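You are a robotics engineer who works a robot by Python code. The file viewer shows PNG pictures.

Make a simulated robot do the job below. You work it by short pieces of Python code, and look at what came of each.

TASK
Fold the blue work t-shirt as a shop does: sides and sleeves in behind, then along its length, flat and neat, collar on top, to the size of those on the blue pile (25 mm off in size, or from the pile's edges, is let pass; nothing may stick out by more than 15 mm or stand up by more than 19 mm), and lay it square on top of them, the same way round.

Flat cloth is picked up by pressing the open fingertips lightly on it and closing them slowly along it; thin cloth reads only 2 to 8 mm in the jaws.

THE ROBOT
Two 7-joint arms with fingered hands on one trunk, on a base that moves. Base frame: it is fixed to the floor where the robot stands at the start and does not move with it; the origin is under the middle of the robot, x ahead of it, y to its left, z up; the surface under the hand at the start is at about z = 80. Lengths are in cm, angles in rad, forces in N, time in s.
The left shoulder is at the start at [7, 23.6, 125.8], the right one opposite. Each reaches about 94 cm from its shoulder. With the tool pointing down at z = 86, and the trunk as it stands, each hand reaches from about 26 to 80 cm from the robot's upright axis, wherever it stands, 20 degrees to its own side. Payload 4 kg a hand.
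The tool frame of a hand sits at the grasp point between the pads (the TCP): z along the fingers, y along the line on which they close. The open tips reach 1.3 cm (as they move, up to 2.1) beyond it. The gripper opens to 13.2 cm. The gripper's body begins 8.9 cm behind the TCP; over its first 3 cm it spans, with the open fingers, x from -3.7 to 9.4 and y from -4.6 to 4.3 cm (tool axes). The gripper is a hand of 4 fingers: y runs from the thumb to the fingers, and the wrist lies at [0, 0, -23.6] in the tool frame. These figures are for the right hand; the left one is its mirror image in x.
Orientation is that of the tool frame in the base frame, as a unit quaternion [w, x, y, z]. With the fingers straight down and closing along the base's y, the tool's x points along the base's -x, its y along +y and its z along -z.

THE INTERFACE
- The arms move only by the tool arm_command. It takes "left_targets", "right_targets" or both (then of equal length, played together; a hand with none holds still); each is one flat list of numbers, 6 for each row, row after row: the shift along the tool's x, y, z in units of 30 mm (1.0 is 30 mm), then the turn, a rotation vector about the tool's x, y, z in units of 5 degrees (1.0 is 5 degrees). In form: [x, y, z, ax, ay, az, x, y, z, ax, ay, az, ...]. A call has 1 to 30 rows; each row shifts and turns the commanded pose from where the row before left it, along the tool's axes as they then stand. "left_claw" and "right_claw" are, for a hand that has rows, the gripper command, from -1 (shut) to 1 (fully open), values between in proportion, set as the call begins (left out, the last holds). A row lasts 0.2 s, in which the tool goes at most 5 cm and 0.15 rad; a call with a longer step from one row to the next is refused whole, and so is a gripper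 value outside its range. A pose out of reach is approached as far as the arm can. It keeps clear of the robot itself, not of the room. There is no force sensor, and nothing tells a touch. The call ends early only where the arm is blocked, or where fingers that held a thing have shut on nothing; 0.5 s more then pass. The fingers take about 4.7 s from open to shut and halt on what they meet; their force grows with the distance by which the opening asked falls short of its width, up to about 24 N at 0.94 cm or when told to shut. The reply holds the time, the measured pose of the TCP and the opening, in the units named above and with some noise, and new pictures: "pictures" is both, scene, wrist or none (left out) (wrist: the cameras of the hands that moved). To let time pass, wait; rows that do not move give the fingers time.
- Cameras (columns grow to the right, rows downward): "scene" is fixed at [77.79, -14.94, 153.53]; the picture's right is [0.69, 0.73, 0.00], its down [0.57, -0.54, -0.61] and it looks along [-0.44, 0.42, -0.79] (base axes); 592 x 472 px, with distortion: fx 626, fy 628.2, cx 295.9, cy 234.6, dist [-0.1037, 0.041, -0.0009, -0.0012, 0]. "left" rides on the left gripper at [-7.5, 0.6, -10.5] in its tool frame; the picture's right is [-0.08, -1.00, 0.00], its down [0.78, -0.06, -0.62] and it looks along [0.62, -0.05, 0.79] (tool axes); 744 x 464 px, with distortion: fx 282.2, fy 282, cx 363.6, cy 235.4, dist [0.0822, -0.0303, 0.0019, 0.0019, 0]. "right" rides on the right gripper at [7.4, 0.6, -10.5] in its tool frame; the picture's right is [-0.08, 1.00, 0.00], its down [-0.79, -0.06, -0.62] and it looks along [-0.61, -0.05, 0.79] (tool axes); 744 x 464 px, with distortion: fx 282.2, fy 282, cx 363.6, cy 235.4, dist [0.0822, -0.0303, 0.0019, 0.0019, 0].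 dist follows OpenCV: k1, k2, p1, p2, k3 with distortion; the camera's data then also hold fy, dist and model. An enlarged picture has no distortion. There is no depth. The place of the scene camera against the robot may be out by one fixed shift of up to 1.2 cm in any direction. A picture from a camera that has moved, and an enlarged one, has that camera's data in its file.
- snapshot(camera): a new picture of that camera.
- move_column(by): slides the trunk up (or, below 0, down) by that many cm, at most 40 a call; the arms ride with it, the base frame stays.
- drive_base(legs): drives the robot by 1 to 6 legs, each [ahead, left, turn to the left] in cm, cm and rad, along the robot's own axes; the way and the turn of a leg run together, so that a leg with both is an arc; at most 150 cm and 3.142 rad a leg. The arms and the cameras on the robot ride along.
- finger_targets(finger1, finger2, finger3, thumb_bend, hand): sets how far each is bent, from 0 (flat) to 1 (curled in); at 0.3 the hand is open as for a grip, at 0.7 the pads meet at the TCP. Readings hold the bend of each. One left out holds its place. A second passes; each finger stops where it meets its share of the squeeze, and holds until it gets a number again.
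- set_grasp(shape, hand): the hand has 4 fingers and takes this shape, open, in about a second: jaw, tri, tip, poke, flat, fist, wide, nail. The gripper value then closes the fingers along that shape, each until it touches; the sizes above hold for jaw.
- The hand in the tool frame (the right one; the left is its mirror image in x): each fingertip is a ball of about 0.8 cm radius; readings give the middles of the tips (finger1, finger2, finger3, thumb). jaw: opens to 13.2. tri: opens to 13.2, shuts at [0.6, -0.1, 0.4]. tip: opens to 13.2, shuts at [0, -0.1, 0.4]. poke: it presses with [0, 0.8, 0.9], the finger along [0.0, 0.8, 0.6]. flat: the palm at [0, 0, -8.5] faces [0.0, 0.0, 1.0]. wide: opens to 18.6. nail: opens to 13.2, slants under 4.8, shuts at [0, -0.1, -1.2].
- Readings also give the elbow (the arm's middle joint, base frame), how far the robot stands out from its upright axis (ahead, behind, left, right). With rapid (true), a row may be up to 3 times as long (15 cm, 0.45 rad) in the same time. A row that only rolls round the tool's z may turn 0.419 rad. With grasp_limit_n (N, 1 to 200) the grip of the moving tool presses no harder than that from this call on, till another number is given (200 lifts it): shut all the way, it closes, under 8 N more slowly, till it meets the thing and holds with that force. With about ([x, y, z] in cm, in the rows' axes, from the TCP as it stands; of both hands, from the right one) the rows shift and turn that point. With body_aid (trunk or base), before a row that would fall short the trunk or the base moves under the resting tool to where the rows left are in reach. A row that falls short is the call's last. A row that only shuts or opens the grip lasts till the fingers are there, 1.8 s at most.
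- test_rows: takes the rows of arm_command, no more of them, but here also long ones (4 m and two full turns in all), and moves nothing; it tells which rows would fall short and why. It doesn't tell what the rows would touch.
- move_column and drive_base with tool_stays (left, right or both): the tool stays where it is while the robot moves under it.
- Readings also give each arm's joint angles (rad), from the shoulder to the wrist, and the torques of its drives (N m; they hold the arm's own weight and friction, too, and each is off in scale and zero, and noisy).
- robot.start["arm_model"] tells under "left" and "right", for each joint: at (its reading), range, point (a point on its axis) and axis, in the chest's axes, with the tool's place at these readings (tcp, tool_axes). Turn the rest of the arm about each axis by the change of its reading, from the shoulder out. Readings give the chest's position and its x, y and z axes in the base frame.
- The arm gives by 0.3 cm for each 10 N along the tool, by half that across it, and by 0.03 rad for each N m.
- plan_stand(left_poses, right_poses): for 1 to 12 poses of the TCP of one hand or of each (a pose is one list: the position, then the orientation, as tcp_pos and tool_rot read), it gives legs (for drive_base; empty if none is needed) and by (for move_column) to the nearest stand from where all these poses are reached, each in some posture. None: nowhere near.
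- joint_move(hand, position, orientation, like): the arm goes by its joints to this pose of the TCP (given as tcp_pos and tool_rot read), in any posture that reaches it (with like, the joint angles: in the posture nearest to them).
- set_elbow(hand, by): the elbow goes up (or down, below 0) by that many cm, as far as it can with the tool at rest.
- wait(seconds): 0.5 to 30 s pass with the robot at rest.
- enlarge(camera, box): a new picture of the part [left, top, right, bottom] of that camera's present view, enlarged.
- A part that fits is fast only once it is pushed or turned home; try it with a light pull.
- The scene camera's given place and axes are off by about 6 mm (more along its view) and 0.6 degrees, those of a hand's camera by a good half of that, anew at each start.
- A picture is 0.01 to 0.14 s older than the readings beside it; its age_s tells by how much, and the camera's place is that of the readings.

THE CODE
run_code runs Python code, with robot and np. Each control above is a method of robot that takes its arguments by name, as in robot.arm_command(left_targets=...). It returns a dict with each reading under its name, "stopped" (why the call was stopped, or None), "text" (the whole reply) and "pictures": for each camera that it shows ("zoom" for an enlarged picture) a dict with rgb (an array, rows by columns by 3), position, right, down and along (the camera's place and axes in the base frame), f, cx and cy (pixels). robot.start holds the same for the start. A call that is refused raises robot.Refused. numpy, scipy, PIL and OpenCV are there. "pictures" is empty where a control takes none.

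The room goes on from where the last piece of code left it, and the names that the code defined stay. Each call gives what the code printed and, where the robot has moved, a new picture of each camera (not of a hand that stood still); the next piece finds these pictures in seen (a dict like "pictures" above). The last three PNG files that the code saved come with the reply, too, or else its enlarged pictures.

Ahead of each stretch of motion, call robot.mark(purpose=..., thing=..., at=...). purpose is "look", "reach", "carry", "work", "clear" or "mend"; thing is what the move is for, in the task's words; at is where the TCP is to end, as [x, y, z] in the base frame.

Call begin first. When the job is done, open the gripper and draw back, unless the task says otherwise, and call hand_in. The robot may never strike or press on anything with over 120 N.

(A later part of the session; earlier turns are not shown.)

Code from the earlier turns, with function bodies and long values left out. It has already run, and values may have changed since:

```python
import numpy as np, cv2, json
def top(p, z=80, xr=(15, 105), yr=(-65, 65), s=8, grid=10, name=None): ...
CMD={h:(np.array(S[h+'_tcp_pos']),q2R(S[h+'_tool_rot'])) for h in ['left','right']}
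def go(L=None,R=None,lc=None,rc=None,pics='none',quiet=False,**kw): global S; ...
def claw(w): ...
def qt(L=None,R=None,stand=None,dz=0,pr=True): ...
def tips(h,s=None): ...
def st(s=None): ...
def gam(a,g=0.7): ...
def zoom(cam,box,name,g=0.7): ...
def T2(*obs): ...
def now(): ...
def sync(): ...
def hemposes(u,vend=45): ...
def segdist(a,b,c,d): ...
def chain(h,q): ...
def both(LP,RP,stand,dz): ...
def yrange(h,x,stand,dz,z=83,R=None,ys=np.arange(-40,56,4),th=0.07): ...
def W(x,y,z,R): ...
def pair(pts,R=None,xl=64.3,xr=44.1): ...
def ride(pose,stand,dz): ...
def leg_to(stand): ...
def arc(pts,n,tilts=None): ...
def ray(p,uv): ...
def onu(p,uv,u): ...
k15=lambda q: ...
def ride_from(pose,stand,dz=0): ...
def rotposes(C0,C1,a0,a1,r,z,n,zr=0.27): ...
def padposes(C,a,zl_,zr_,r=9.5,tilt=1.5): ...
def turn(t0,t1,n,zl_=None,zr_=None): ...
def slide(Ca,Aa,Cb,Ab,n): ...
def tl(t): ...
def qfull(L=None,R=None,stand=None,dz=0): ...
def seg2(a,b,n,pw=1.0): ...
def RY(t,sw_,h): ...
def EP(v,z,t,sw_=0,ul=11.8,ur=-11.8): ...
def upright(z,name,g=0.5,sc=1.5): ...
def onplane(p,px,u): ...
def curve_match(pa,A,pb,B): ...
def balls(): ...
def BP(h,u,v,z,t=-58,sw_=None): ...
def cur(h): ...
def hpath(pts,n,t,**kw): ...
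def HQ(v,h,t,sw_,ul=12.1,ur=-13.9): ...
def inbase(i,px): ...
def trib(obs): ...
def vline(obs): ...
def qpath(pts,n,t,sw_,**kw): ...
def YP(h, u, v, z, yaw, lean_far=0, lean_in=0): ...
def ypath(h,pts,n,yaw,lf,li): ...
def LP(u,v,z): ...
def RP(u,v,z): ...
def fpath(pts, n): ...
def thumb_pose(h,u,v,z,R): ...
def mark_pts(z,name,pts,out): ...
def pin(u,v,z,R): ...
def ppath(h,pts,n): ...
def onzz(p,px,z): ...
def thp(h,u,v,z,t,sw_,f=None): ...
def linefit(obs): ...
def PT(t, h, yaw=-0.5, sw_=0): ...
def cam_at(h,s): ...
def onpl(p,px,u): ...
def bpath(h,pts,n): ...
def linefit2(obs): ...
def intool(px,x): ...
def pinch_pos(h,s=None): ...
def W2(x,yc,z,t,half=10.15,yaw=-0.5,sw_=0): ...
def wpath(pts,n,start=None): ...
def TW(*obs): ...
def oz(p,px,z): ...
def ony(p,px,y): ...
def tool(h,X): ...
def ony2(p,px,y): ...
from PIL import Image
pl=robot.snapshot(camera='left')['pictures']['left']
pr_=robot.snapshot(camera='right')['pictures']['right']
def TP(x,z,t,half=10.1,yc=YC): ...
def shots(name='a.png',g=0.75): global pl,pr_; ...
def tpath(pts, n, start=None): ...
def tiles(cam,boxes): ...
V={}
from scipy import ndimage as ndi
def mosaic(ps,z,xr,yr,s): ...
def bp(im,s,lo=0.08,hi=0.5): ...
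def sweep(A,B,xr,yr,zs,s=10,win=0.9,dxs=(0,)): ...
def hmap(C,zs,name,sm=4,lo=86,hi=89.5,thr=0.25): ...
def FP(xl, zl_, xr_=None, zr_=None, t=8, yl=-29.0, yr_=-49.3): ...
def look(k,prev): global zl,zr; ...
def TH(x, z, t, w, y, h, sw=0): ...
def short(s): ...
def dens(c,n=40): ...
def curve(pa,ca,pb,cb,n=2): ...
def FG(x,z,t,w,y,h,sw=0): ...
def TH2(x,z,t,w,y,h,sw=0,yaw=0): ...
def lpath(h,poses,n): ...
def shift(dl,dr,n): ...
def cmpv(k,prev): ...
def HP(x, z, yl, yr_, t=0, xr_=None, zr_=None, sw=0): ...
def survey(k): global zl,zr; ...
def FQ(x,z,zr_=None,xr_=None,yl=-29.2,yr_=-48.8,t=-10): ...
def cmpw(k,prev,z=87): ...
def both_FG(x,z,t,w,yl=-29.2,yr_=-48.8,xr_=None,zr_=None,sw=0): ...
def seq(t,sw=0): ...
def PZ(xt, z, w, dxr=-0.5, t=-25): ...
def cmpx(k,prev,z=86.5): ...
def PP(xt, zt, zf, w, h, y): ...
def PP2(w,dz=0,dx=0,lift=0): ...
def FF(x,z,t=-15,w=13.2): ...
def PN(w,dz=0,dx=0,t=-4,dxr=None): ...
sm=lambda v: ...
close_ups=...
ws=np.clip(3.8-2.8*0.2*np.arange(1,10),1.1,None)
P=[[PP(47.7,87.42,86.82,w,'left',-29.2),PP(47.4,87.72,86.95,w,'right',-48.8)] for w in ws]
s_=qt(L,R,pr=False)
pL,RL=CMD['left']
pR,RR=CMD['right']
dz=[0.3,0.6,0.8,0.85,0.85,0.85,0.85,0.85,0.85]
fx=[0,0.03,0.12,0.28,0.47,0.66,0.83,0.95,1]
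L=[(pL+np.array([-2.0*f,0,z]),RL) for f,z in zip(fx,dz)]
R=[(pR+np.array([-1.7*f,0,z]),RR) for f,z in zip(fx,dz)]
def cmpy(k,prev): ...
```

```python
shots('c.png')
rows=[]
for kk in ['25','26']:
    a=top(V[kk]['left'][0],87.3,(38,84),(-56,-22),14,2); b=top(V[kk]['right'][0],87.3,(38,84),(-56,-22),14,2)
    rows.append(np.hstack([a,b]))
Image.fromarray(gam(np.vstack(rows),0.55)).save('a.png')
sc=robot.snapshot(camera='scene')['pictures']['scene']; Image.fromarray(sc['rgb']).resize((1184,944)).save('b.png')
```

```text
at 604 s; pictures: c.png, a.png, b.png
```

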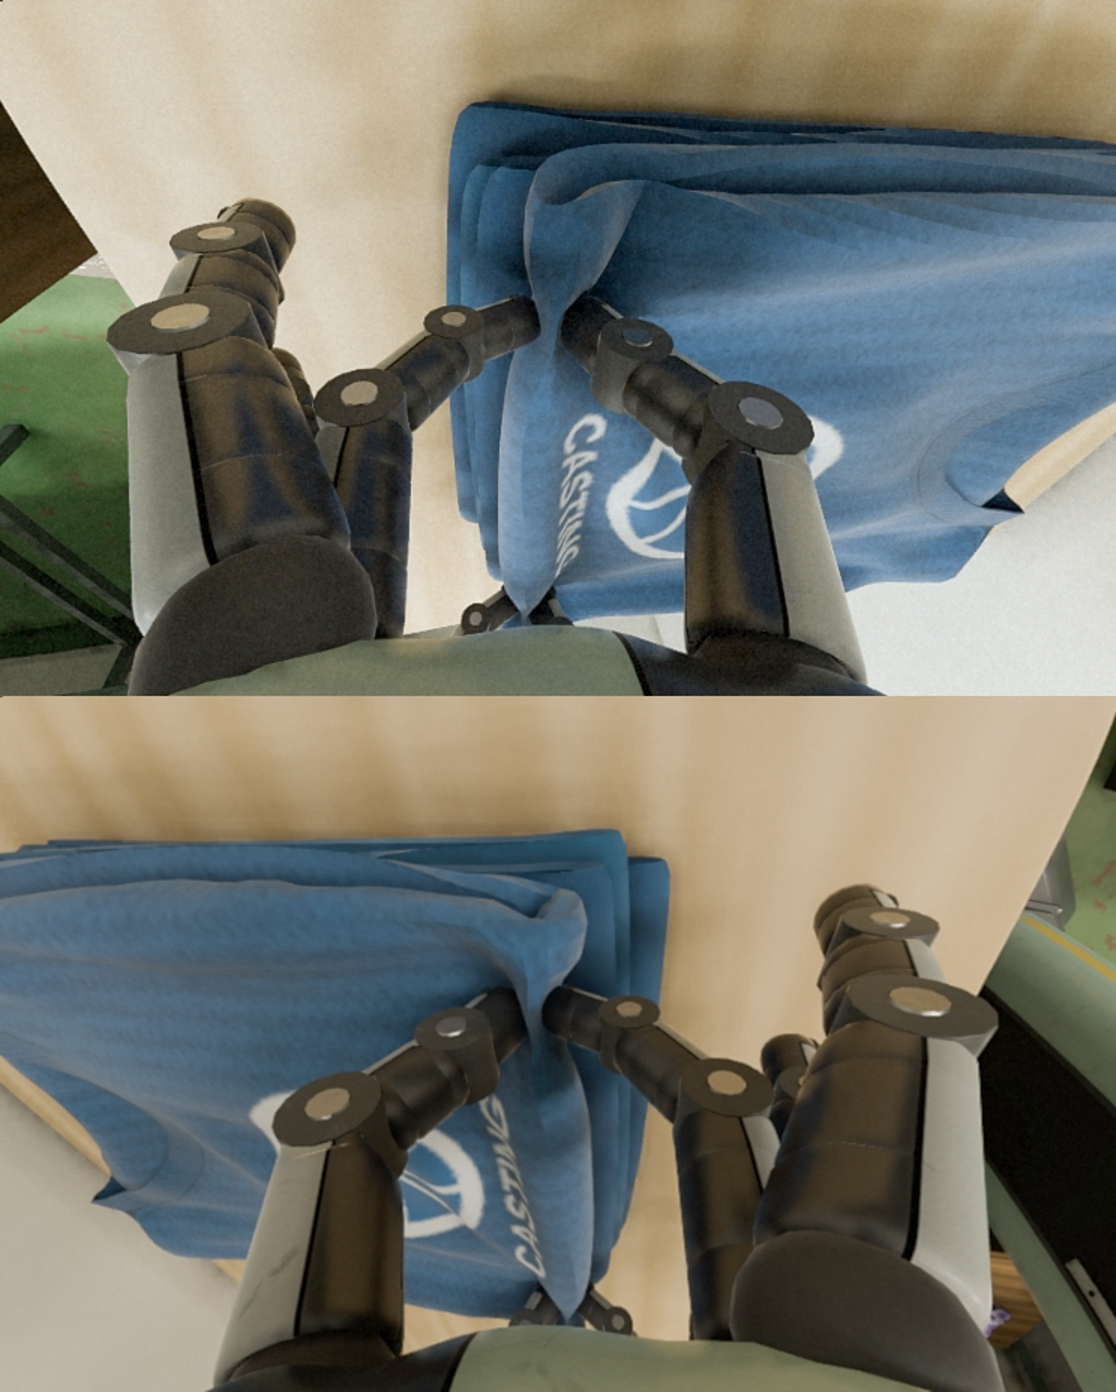

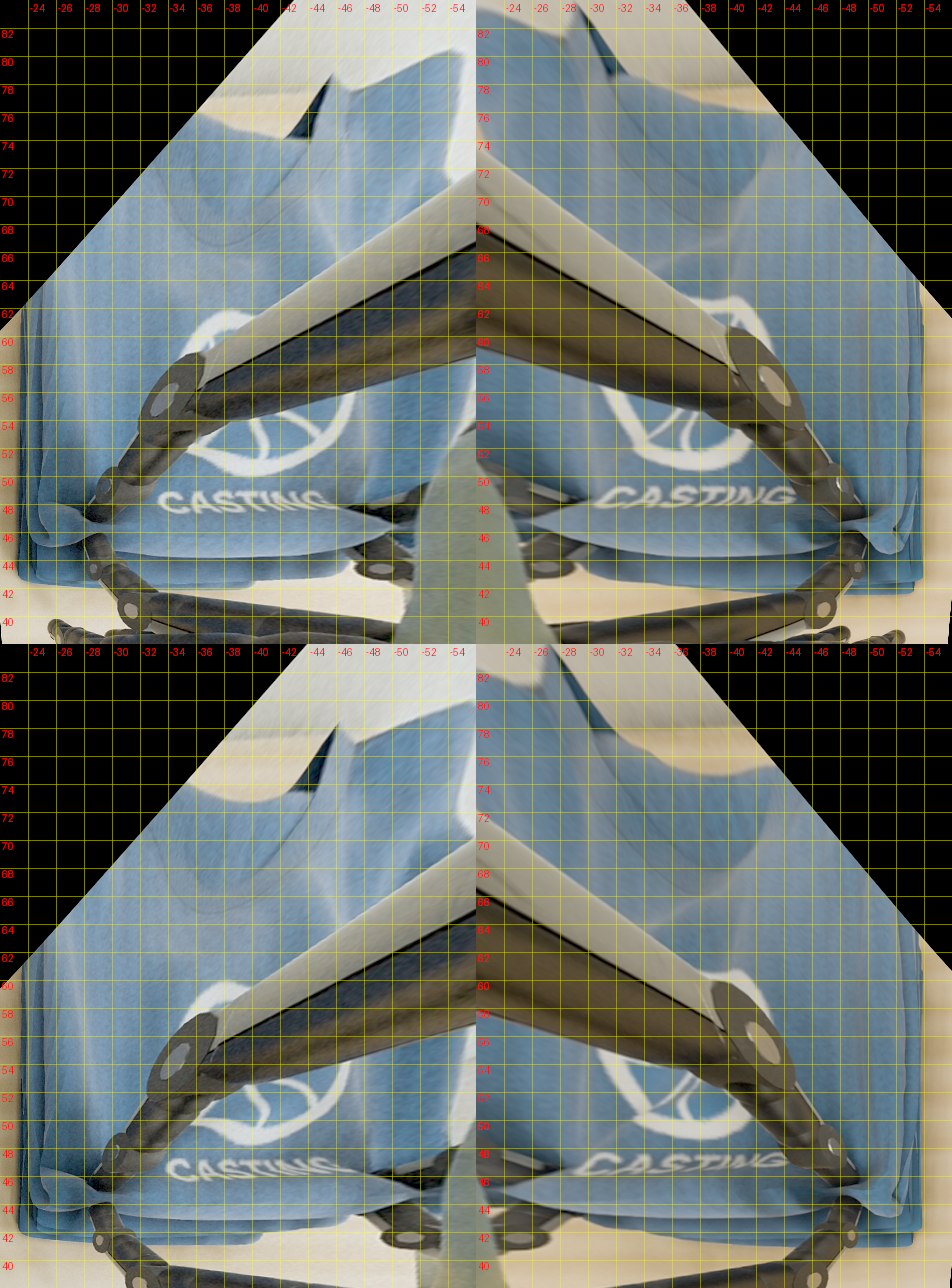

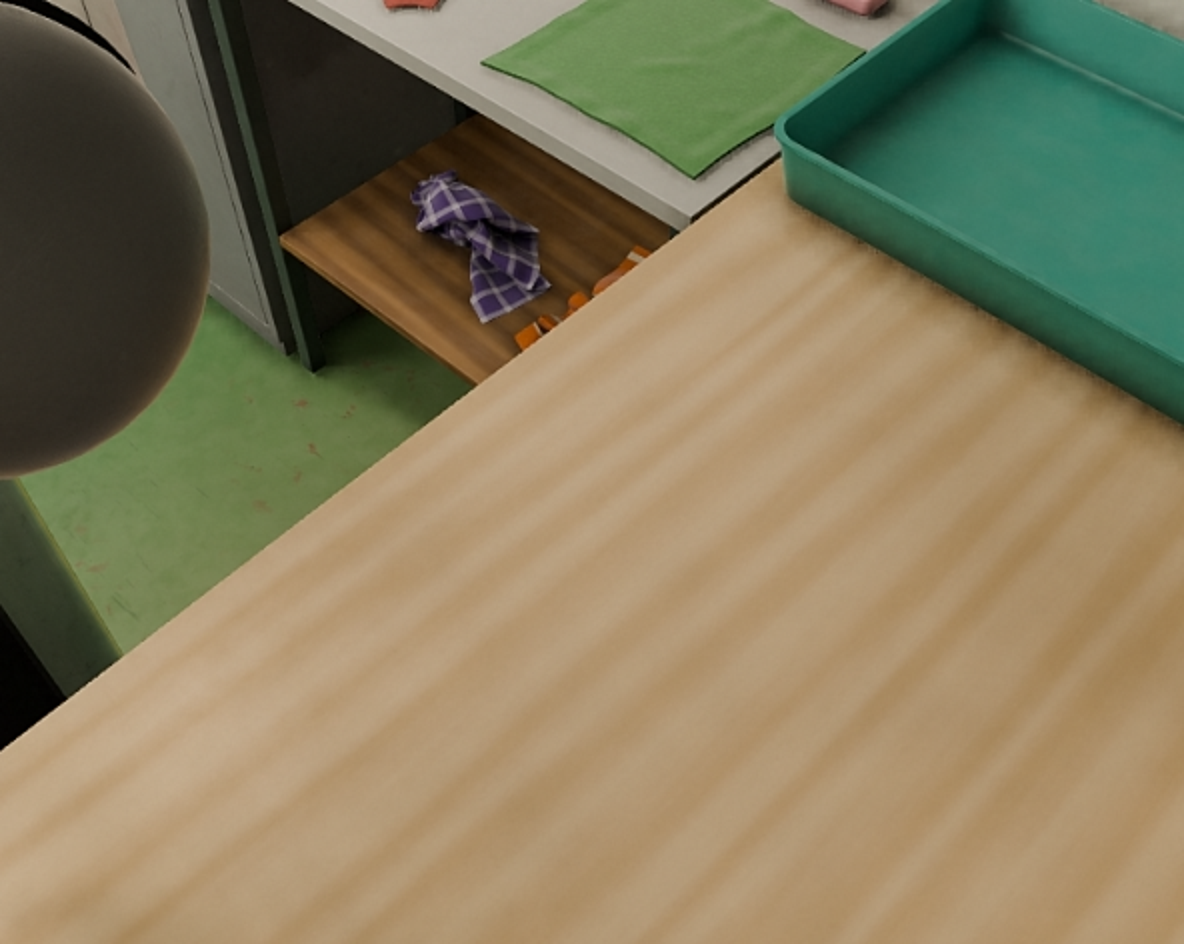

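```python
z1=robot.enlarge(camera='left',box=[560,270,744,410])['pictures']['zoom']; z2=robot.enlarge(camera='right',box=[0,260,184,400])['pictures']['zoom']
Image.fromarray(gam(np.vstack([z1['rgb'],z2['rgb']]),0.7)).save('a.png')
z3=robot.enlarge(camera='left',box=[280,55,460,225])['pictures']['zoom']; z4=robot.enlarge(camera='right',box=[290,75,470,245])['pictures']['zoom']
Image.fromarray(gam(np.vstack([z3['rgb'],z4['rgb']]),0.6)).save('b.png')
print(z1['rgb'].shape,z3['rgb'].shape)
for h in ['left','right']:
    print(h,V['25'][h][0]['position'],V['26'][h][0]['position'],tips(h))
```

```text
(462, 744, 3) (462, 744, 3)
left [ 43.8  -21.65  97.85] [ 41.83 -21.65  98.52] [[ 36.58 -26.79  86.7 ]
 [ 43.34 -29.17  87.85]
 [ 35.58 -31.39  86.96]
 [ 45.31 -29.14  88.25]]
right [ 42.9  -56.2   97.93] [ 41.21 -56.2   98.68] [[ 36.48 -51.06  86.51]
 [ 43.54 -48.76  88.11]
 [ 36.68 -46.47  86.56]
 [ 45.46 -48.78  88.63]]
at 604 s; pictures: a.png, b.png
```

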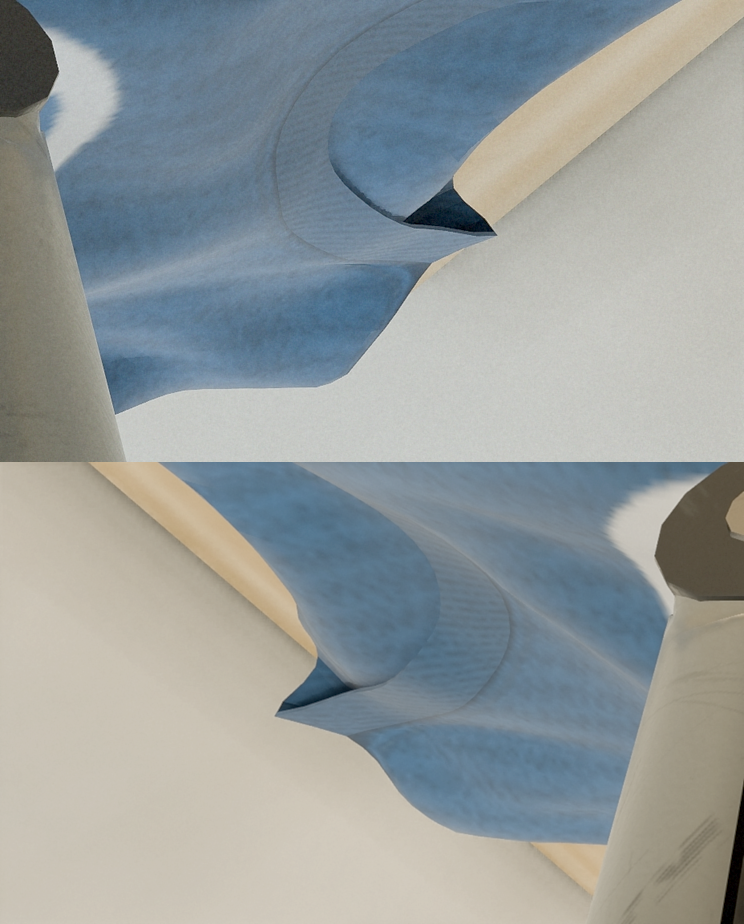

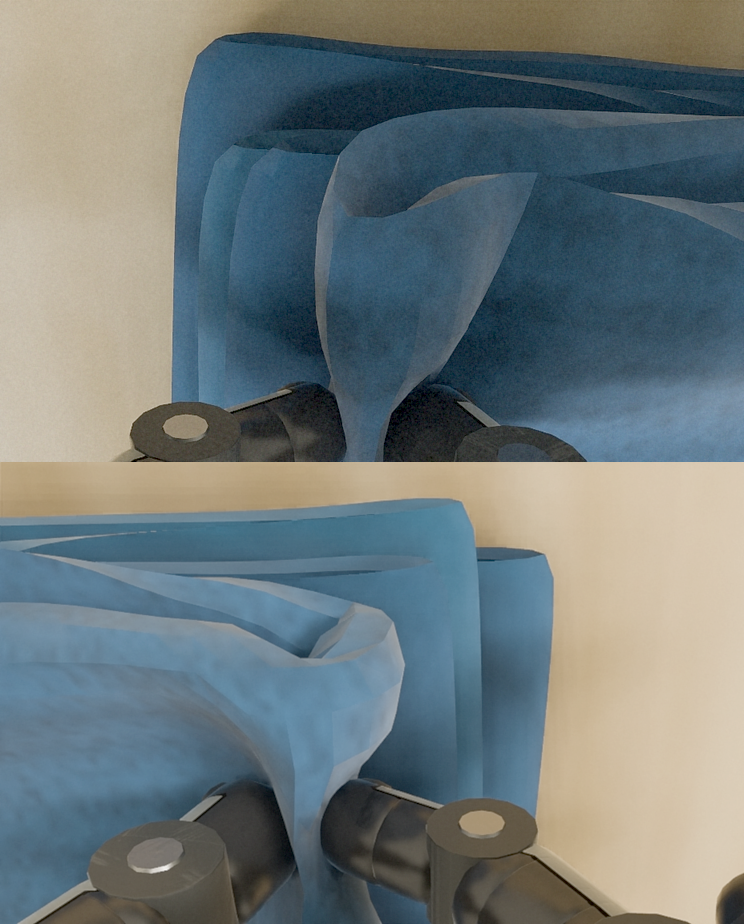

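```python
robot.mark(purpose='carry',thing='blue work t-shirt (square on the pile)',at=[43.9,-39,88.0])
L,R=shift([-0.5,0,-0.3],[-0.6,0,-0.5],5)
go(L,R,quiet=True); st()
robot.mark(purpose='clear',thing='blue work t-shirt (let go of the fold)',at=[41.9,-39,88.2])
L,R=shift([-1.9,0,0.1],[-2.1,0,0.1],8)
go(L,R,lc=claw(4.2),rc=claw(4.2),quiet=True); st()
for h in ['left','right']: print(tips(h))
shots('c.png'); V['27']=dict(left=[pl],right=[pr_])
z3=robot.enlarge(camera='left',box=[300,55,500,245])['pictures']['zoom']; z4=robot.enlarge(camera='right',box=[240,65,440,255])['pictures']['zoom']
Image.fromarray(gam(np.vstack([z3['rgb'],z4['rgb']]),0.6)).save('b.png')
```

```text
left cmd z 88.09 z 88.13 tips z [86.46 87.61 86.72 88.01] ft [ 7.75  0.37  0.89  0.38  8.68 -0.04 -1.12  0.31] w 0.81 tq [21.1, -0.74, 5.05, 2.46, -0.03, 0.1, 0.02]
right cmd z 88.10 z 88.21 tips z [86.05 87.65 86.1  88.17] ft [ 7.96  0.36  0.72  0.41  7.75  0.35 -1.27  0.34] w 0.34 tq [12.8, -0.82, 6.05, 4.35, 0.07, 0.05, 0.01]
left cmd z 88.19 z 88.26 tips z [87.51 87.32 87.52 88.41] ft [10.06 -0.96  2.99  0.44  9.99 -0.94 -3.1   0.38] w 4.25 tq [21.84, -0.11, 5.13, 1.92, -0.36, -0.04, -0.02]
right cmd z 88.20 z 88.22 tips z [87.02 87.1  86.99 88.72] ft [10.31 -1.18  3.09  0.43 10.3  -1.15 -3.16  0.23] w 4.39 tq [13.69, -0.39, 6.57, 4.0, 0.25, -0.1, 0.0]
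[[ 31.75 -26.86  87.51]
 [ 38.95 -29.11  87.32]
 [ 31.81 -31.35  87.52]
 [ 44.94 -29.16  88.41]]
[[ 31.1  -50.97  87.02]
 [ 38.5  -48.69  87.1 ]
 [ 31.12 -46.4   86.99]
 [ 44.54 -48.7   88.72]]
at 607 s; pictures: scene, right, left, c.png, b.png
```

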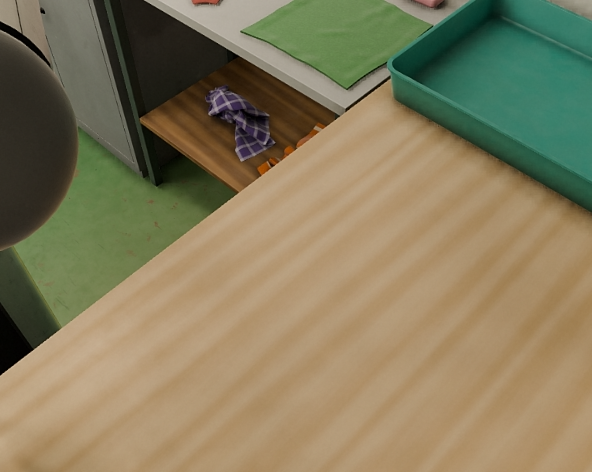

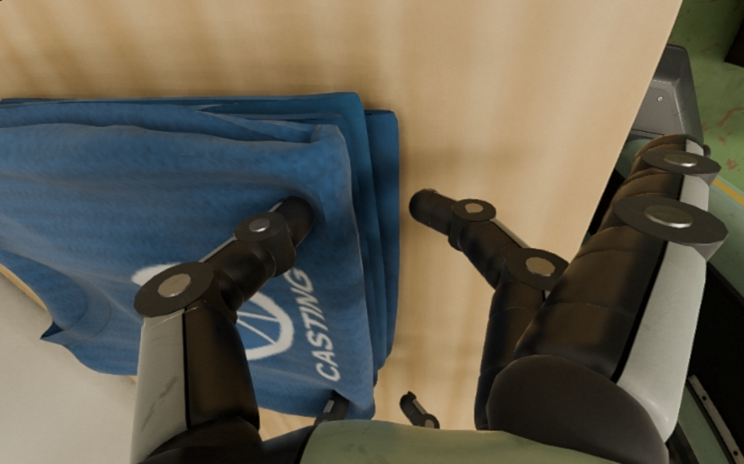

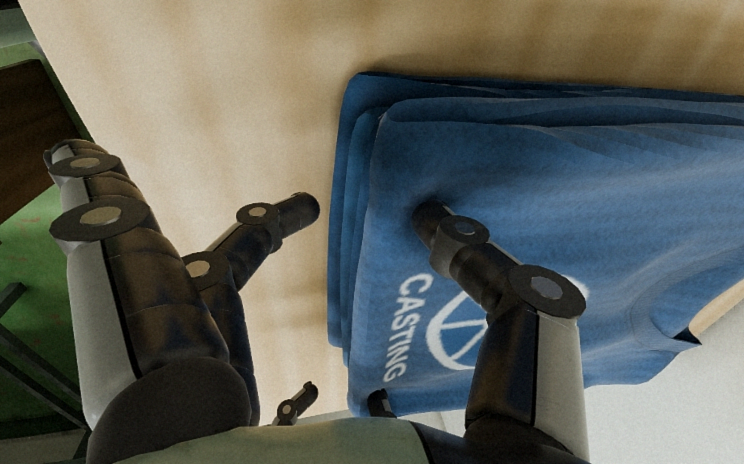

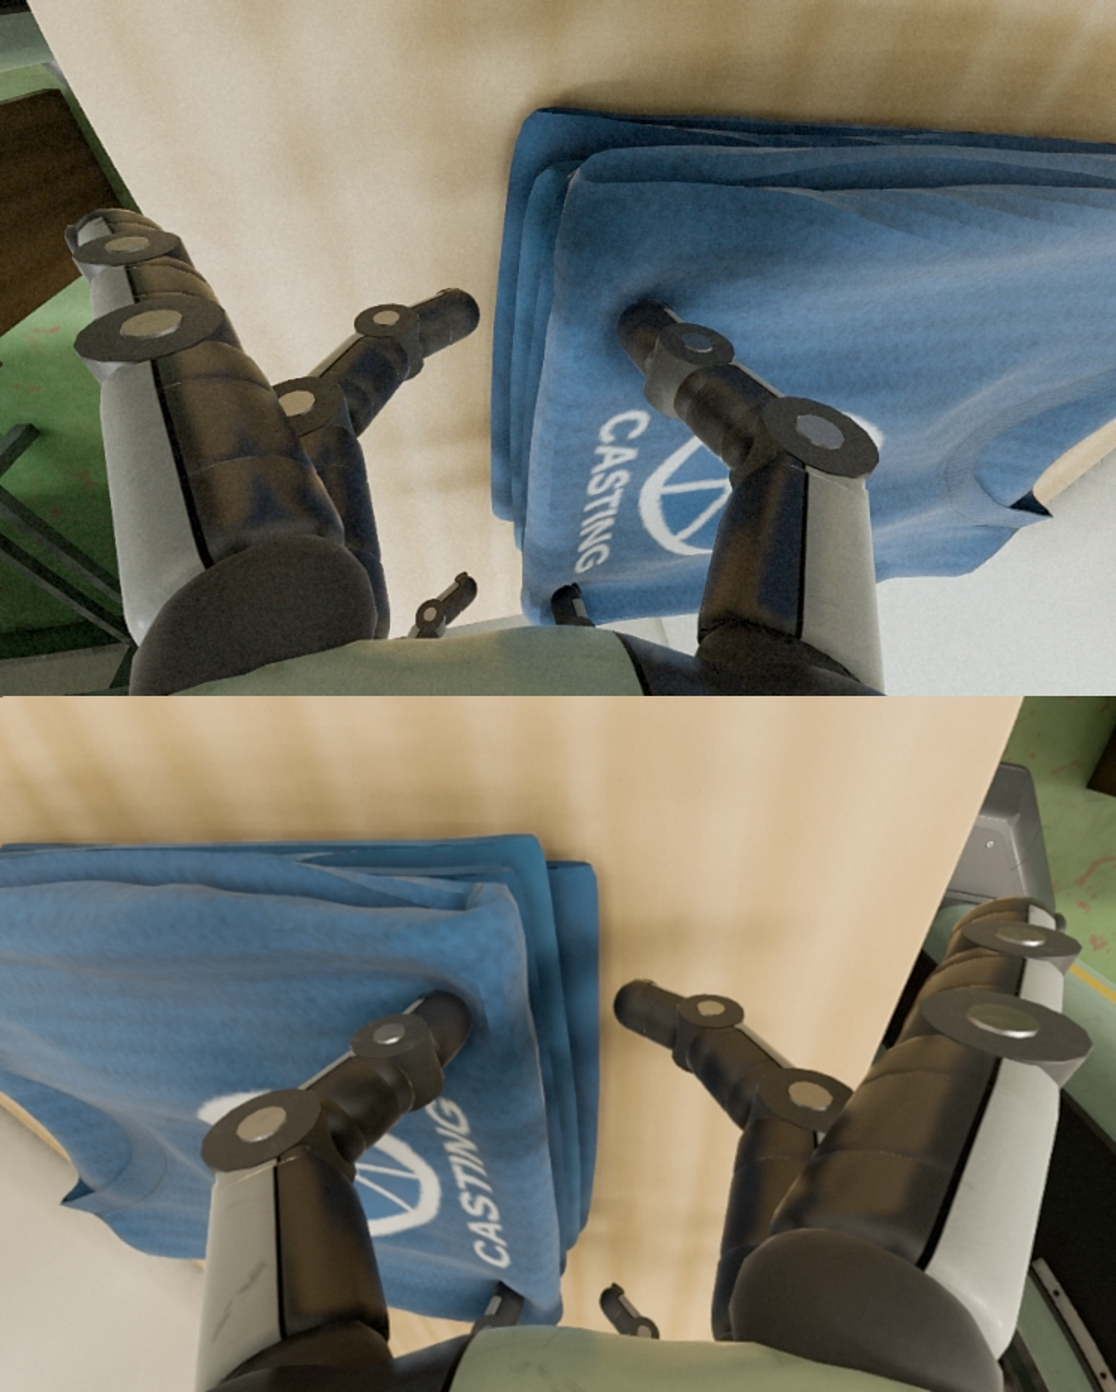

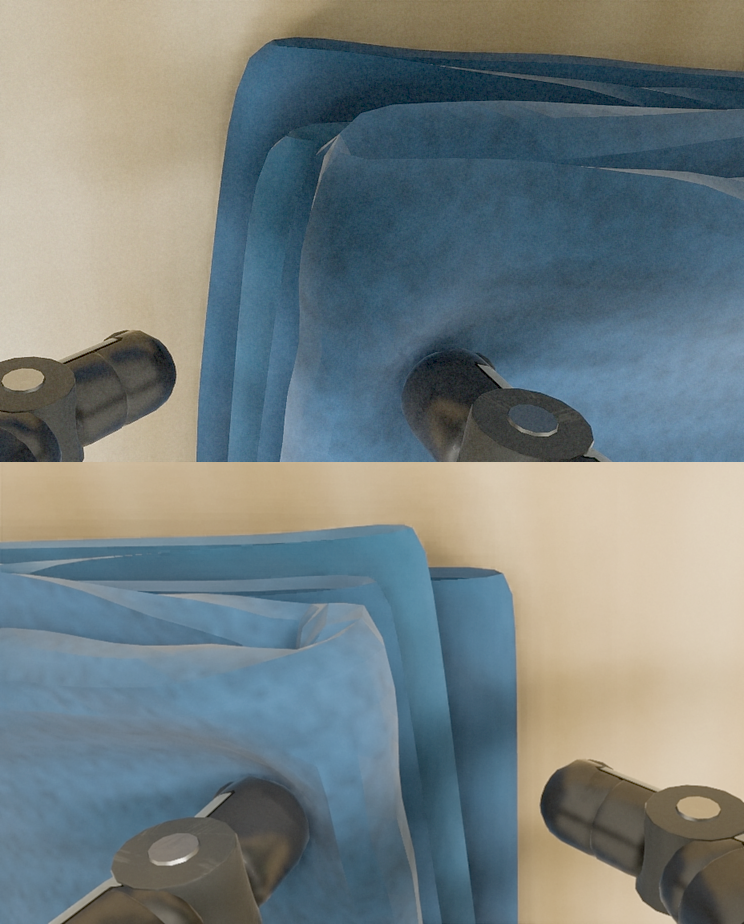

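```python
robot.mark(purpose='reach',thing='blue work t-shirt (fold end, to pat flat)',at=[51,-39,97])
up=[(CMD[h][0]+np.array([0.1,0,3.0]),CMD[h][1]) for h in ['left','right']]
L,R=tpath([up,TP(50,97,-2,14)],12)
print(qt(L,R,pr=False)[:200])
go(L,R,lc=1,rc=1,quiet=True); st()
survey('28')
```

```text
every row is in reach
left cmd z 97.00 z 97.02 tips z [97.62 96.25 97.61 96.98] ft [10.06 -0.96  7.4   0.51  9.99 -0.94 -7.61  0.31] w 13.18 tq [25.18, -0.59, 6.12, 0.36, -0.24, -0.04, 0.09]
right cmd z 97.00 z 97.12 tips z [97.95 96.39 97.92 97.03] ft [10.31 -1.18  7.43  0.48 10.3  -1.15 -7.57  0.35] w 13.14 tq [16.75, -2.56, 8.41, 1.63, 0.11, -0.16, 0.07]
at 610 s; pictures: scene, right, left, x2.png, c.png, a.png
```

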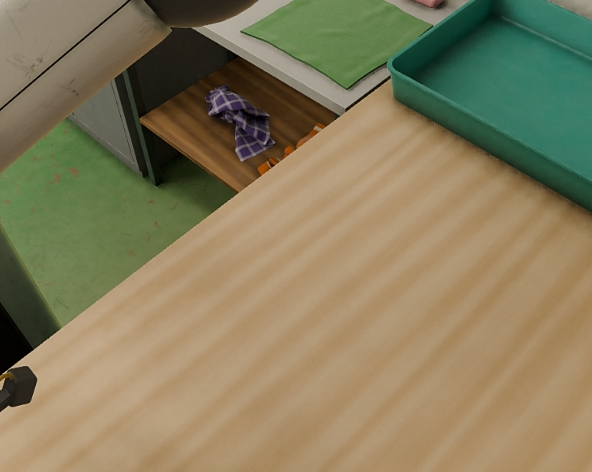

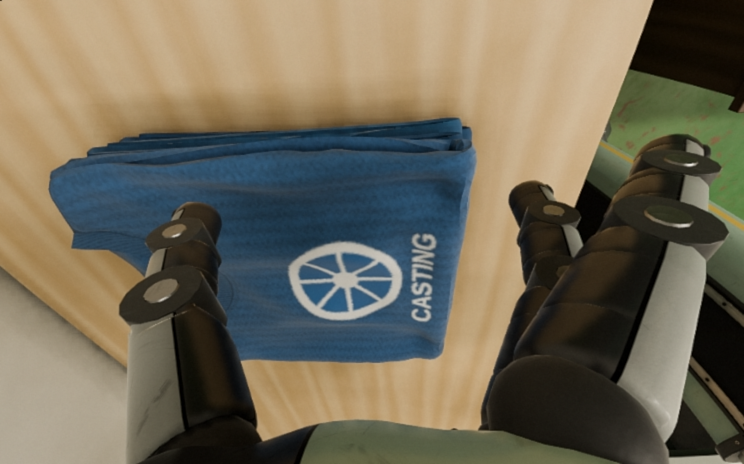

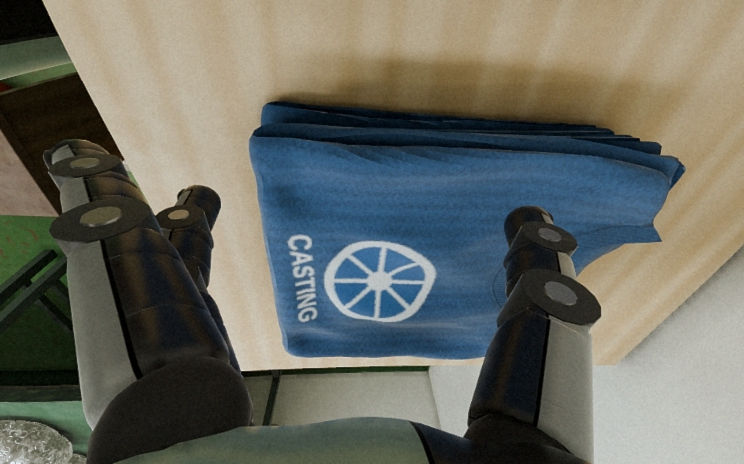

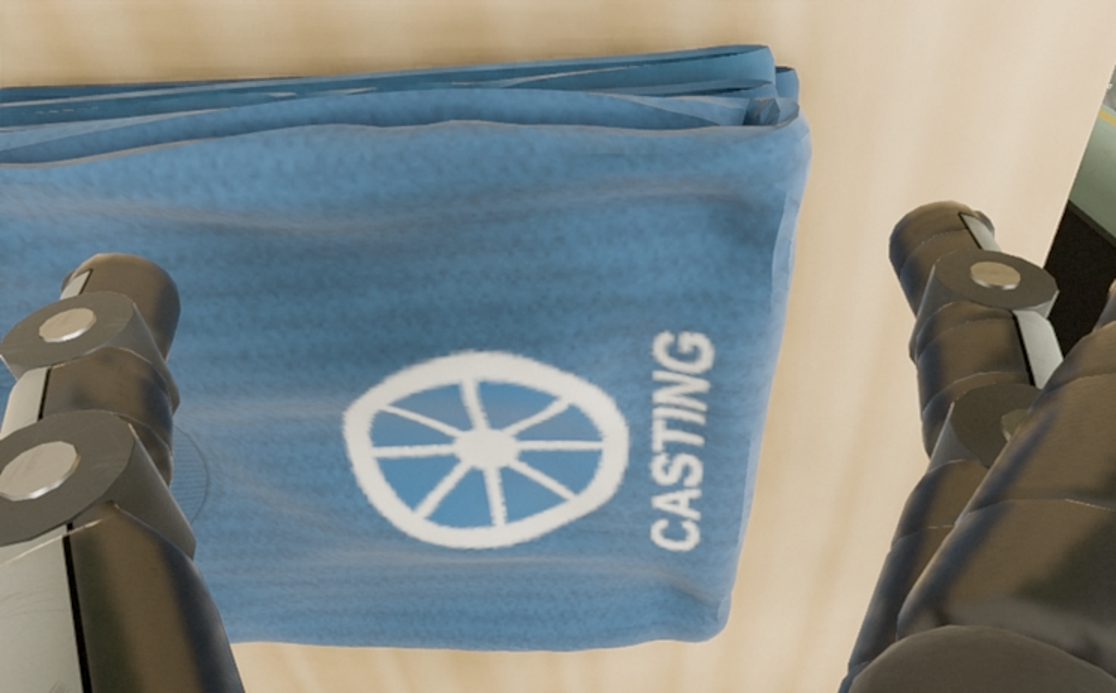

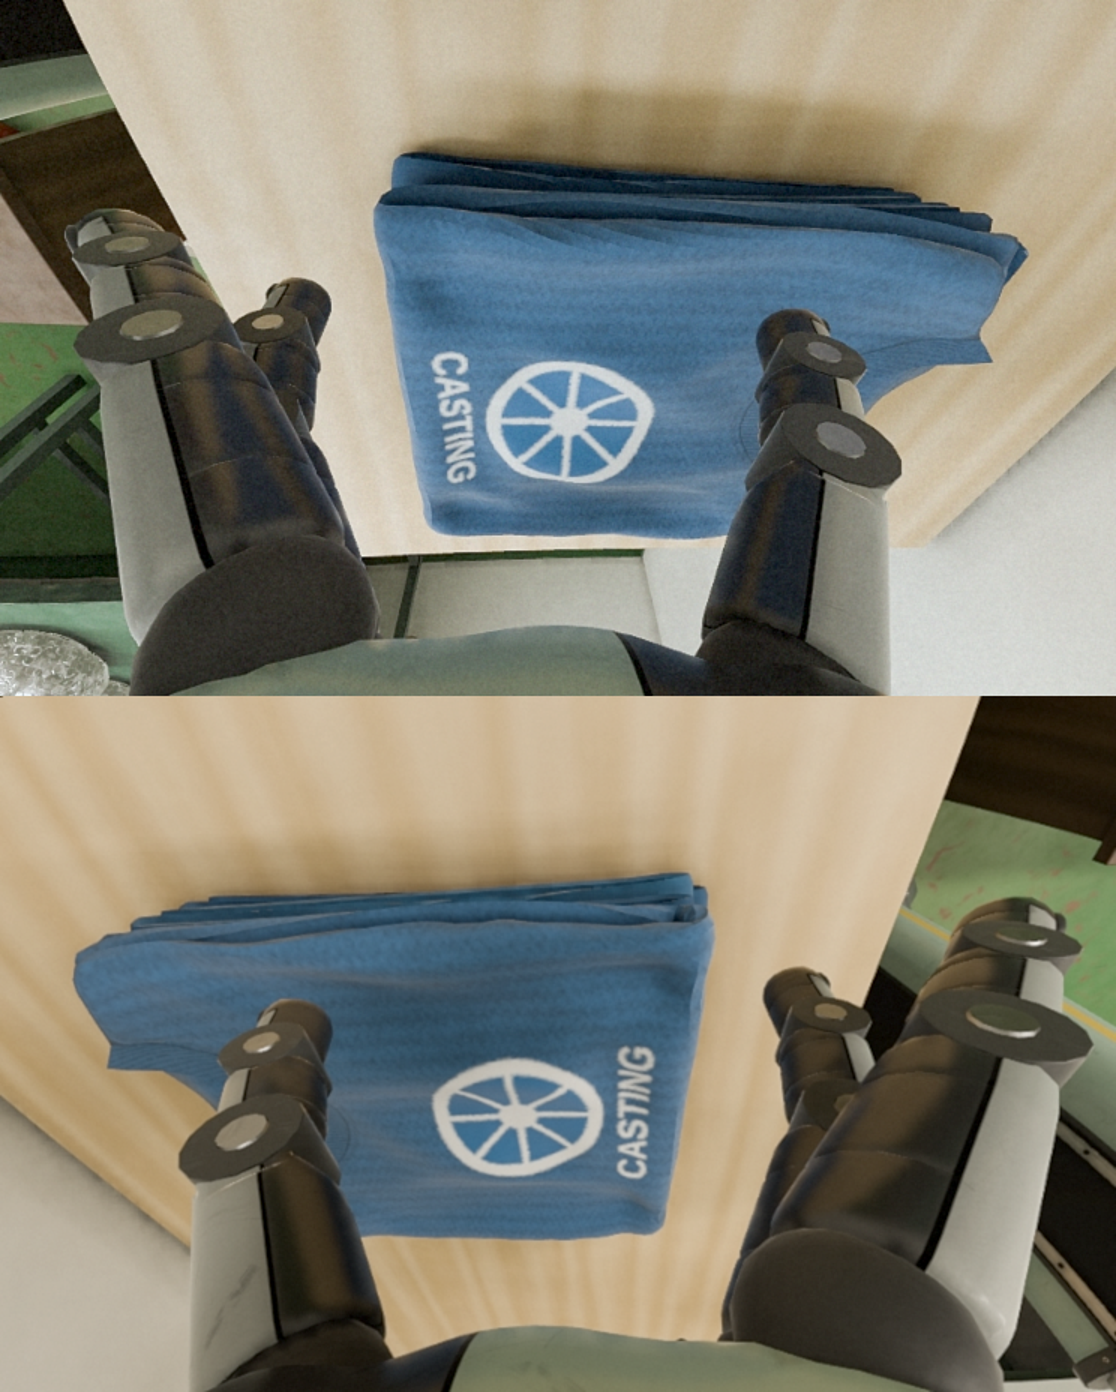

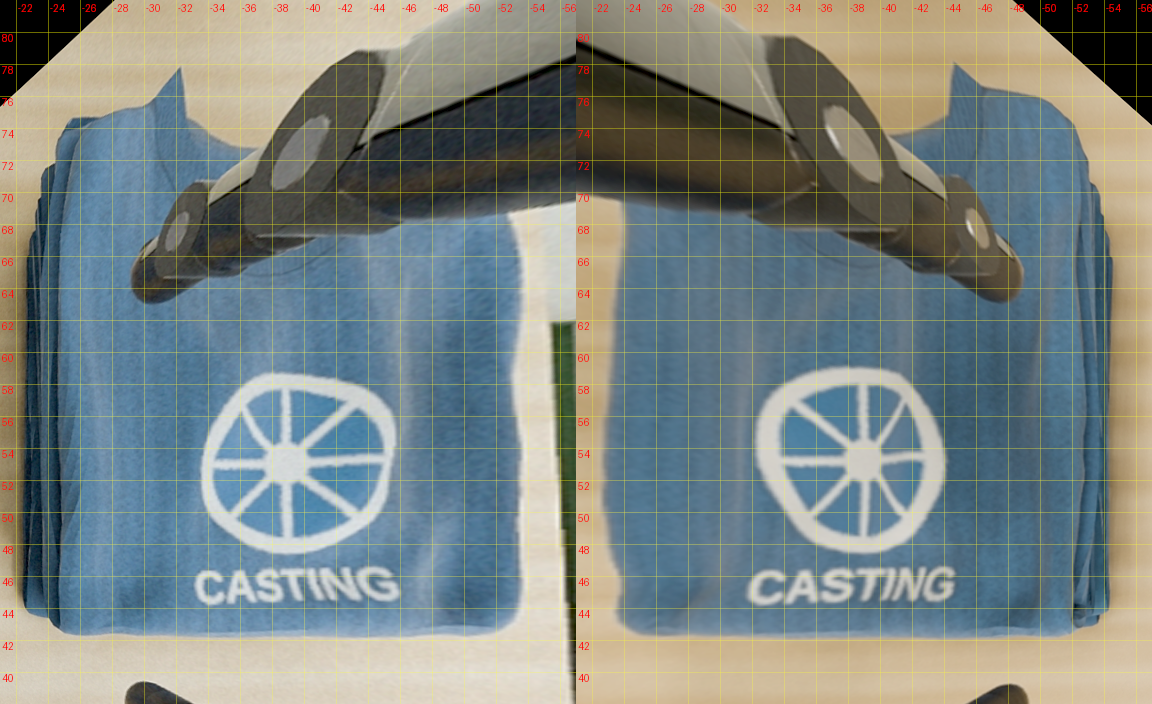

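```python
bl=[[240,95,390,190],[240,180,390,275],[260,265,410,360],[370,100,520,195],[370,180,520,275],[370,265,520,360],[500,110,690,230]]
br=[[335,110,485,205],[335,190,485,285],[320,270,470,365],[200,115,350,210],[200,195,350,290],[200,270,350,365],[40,120,230,240]]
TL=tiles('left',bl); TR=tiles('right',br)
V['28']['left']+=TL; V['28']['right']+=TR
xr=(41,72); yr=(-54,-23); zs=np.arange(85.5,91.01,0.1)
C=sweep([pl]+TL,[pr_]+TR,xr,yr,zs,dxs=(-5,-4,-3,-2,-1,0,1,2))
print([round(float(ndi.gaussian_filter(C[:,i],(0.7,4,4)).max(0).mean()),3) for i in range(C.shape[1])])
i=int(np.argmax([ndi.gaussian_filter(C[:,i],(0.7,4,4)).max(0).mean() for i in range(C.shape[1])]))
Z,q=hmap(C[:,max(i-1,0):i+2].max(1),zs,'a.png')
Image.fromarray(gam(np.vstack([TL[6]['rgb'],TR[6]['rgb']]),0.6)).save('b.png')
Image.fromarray(gam(np.vstack([np.hstack([TL[0]['rgb'],TL[3]['rgb']]),np.hstack([TR[3]['rgb'],TR[0]['rgb']])]),0.6)).save('c.png')
```

```text
[0.227, 0.24, 0.26, 0.287, 0.31, 0.322, 0.319, 0.306]
at 610 s; pictures: a.png, b.png, c.png
```

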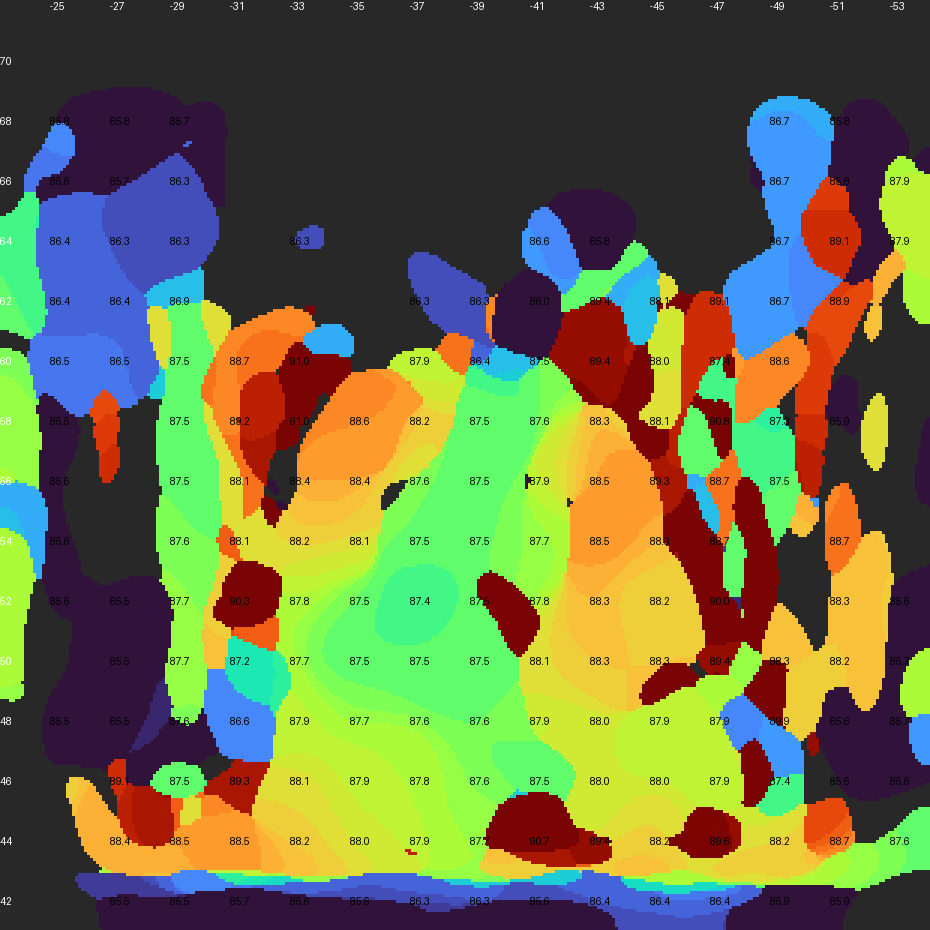

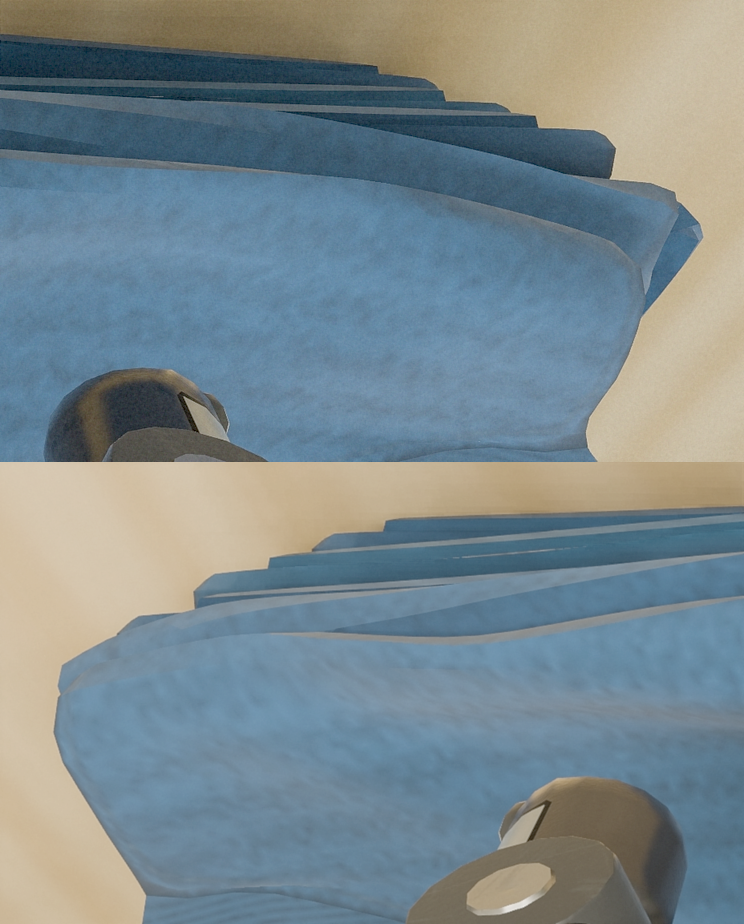

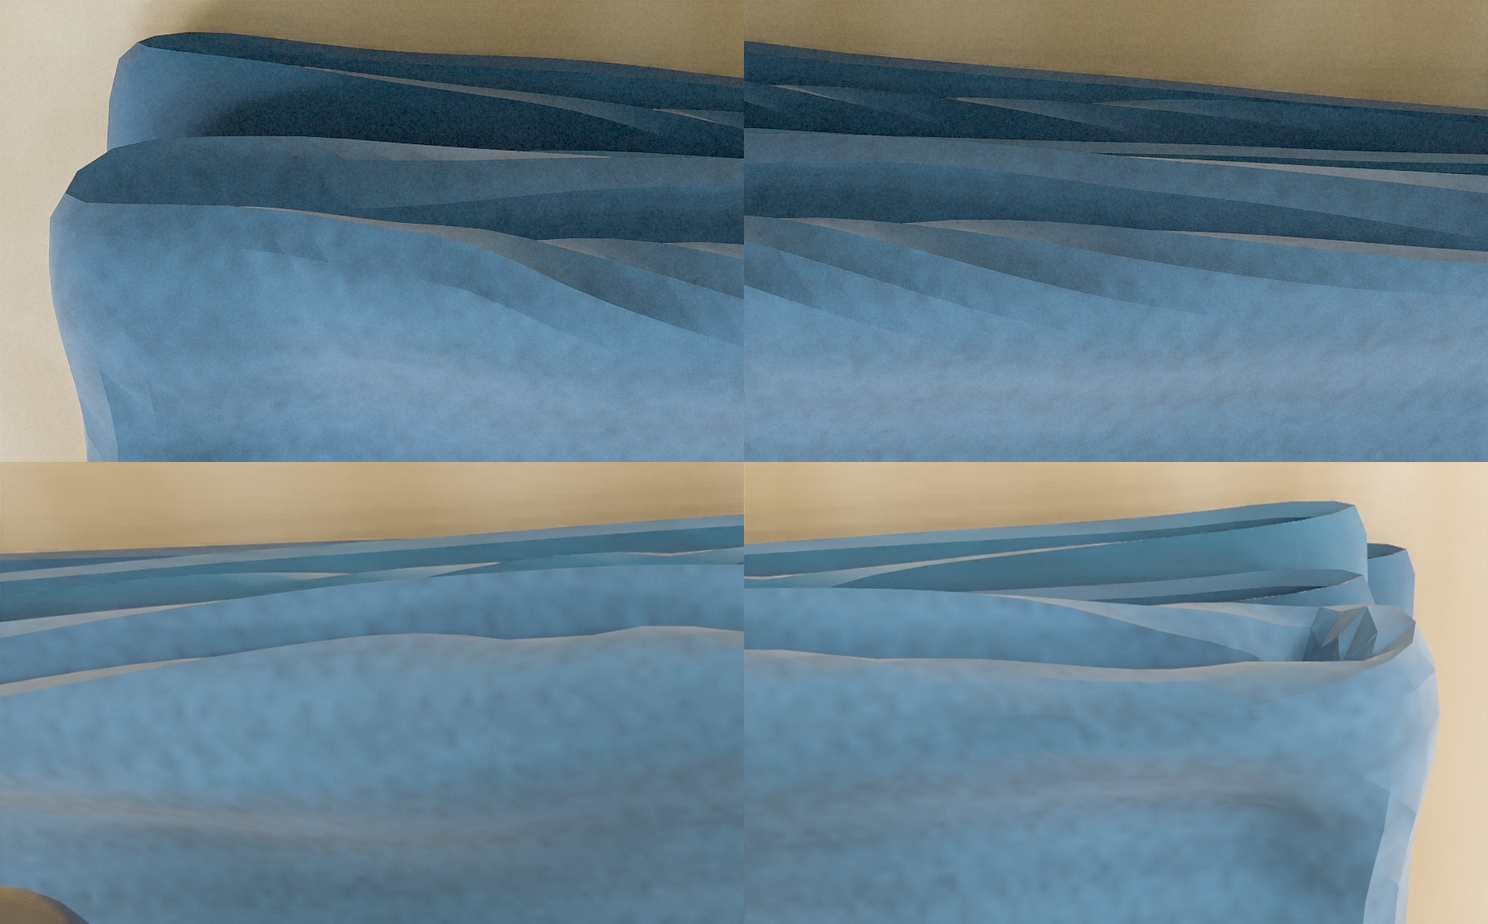

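```python
robot.mark(purpose='work',thing='blue work t-shirt (pat the fold end flat)',at=[51.7,-39,89.3])
for h in ['left','right']:
    S=robot.set_grasp(shape='jaw',hand=h)
L,R=tpath([FQ(44.3,91.5,yl=-28.9,yr_=-49.2),FQ(44.3,89.6,yl=-28.9,yr_=-49.2),FQ(44.3,88.0,yl=-28.9,yr_=-49.2)],12)
print(qt(L,R,pr=False)[:200])
go(L,R,quiet=True); st()
for h in ['left','right']: print(tips(h))
shots('c.png')
```

```text
every row is in reach
left cmd z 89.78 z 89.80 tips z [87.74 88.03 88.1  90.75] ft [ 7.11  0.85  7.4   0.51  7.39  0.44 -7.56  0.35] w 13.18 tq [25.27, 0.81, 5.53, 0.72, -0.14, -0.04, 0.0]
right cmd z 89.78 z 89.92 tips z [88.12 88.18 88.2  90.87] ft [ 7.39  0.56  7.43  0.48  7.36  0.46 -7.57  0.35] w 13.16 tq [16.03, -2.06, 7.68, 2.28, 0.21, -0.1, 0.0]
[[ 44.68 -26.56  87.74]
 [ 44.33 -28.82  88.03]
 [ 44.32 -31.1   88.1 ]
 [ 59.04 -28.84  90.75]]
[[ 44.25 -51.5   88.12]
 [ 44.19 -49.23  88.18]
 [ 44.25 -46.9   88.2 ]
 [ 58.95 -49.19  90.87]]
at 615 s; pictures: scene, right, left, c.png
```

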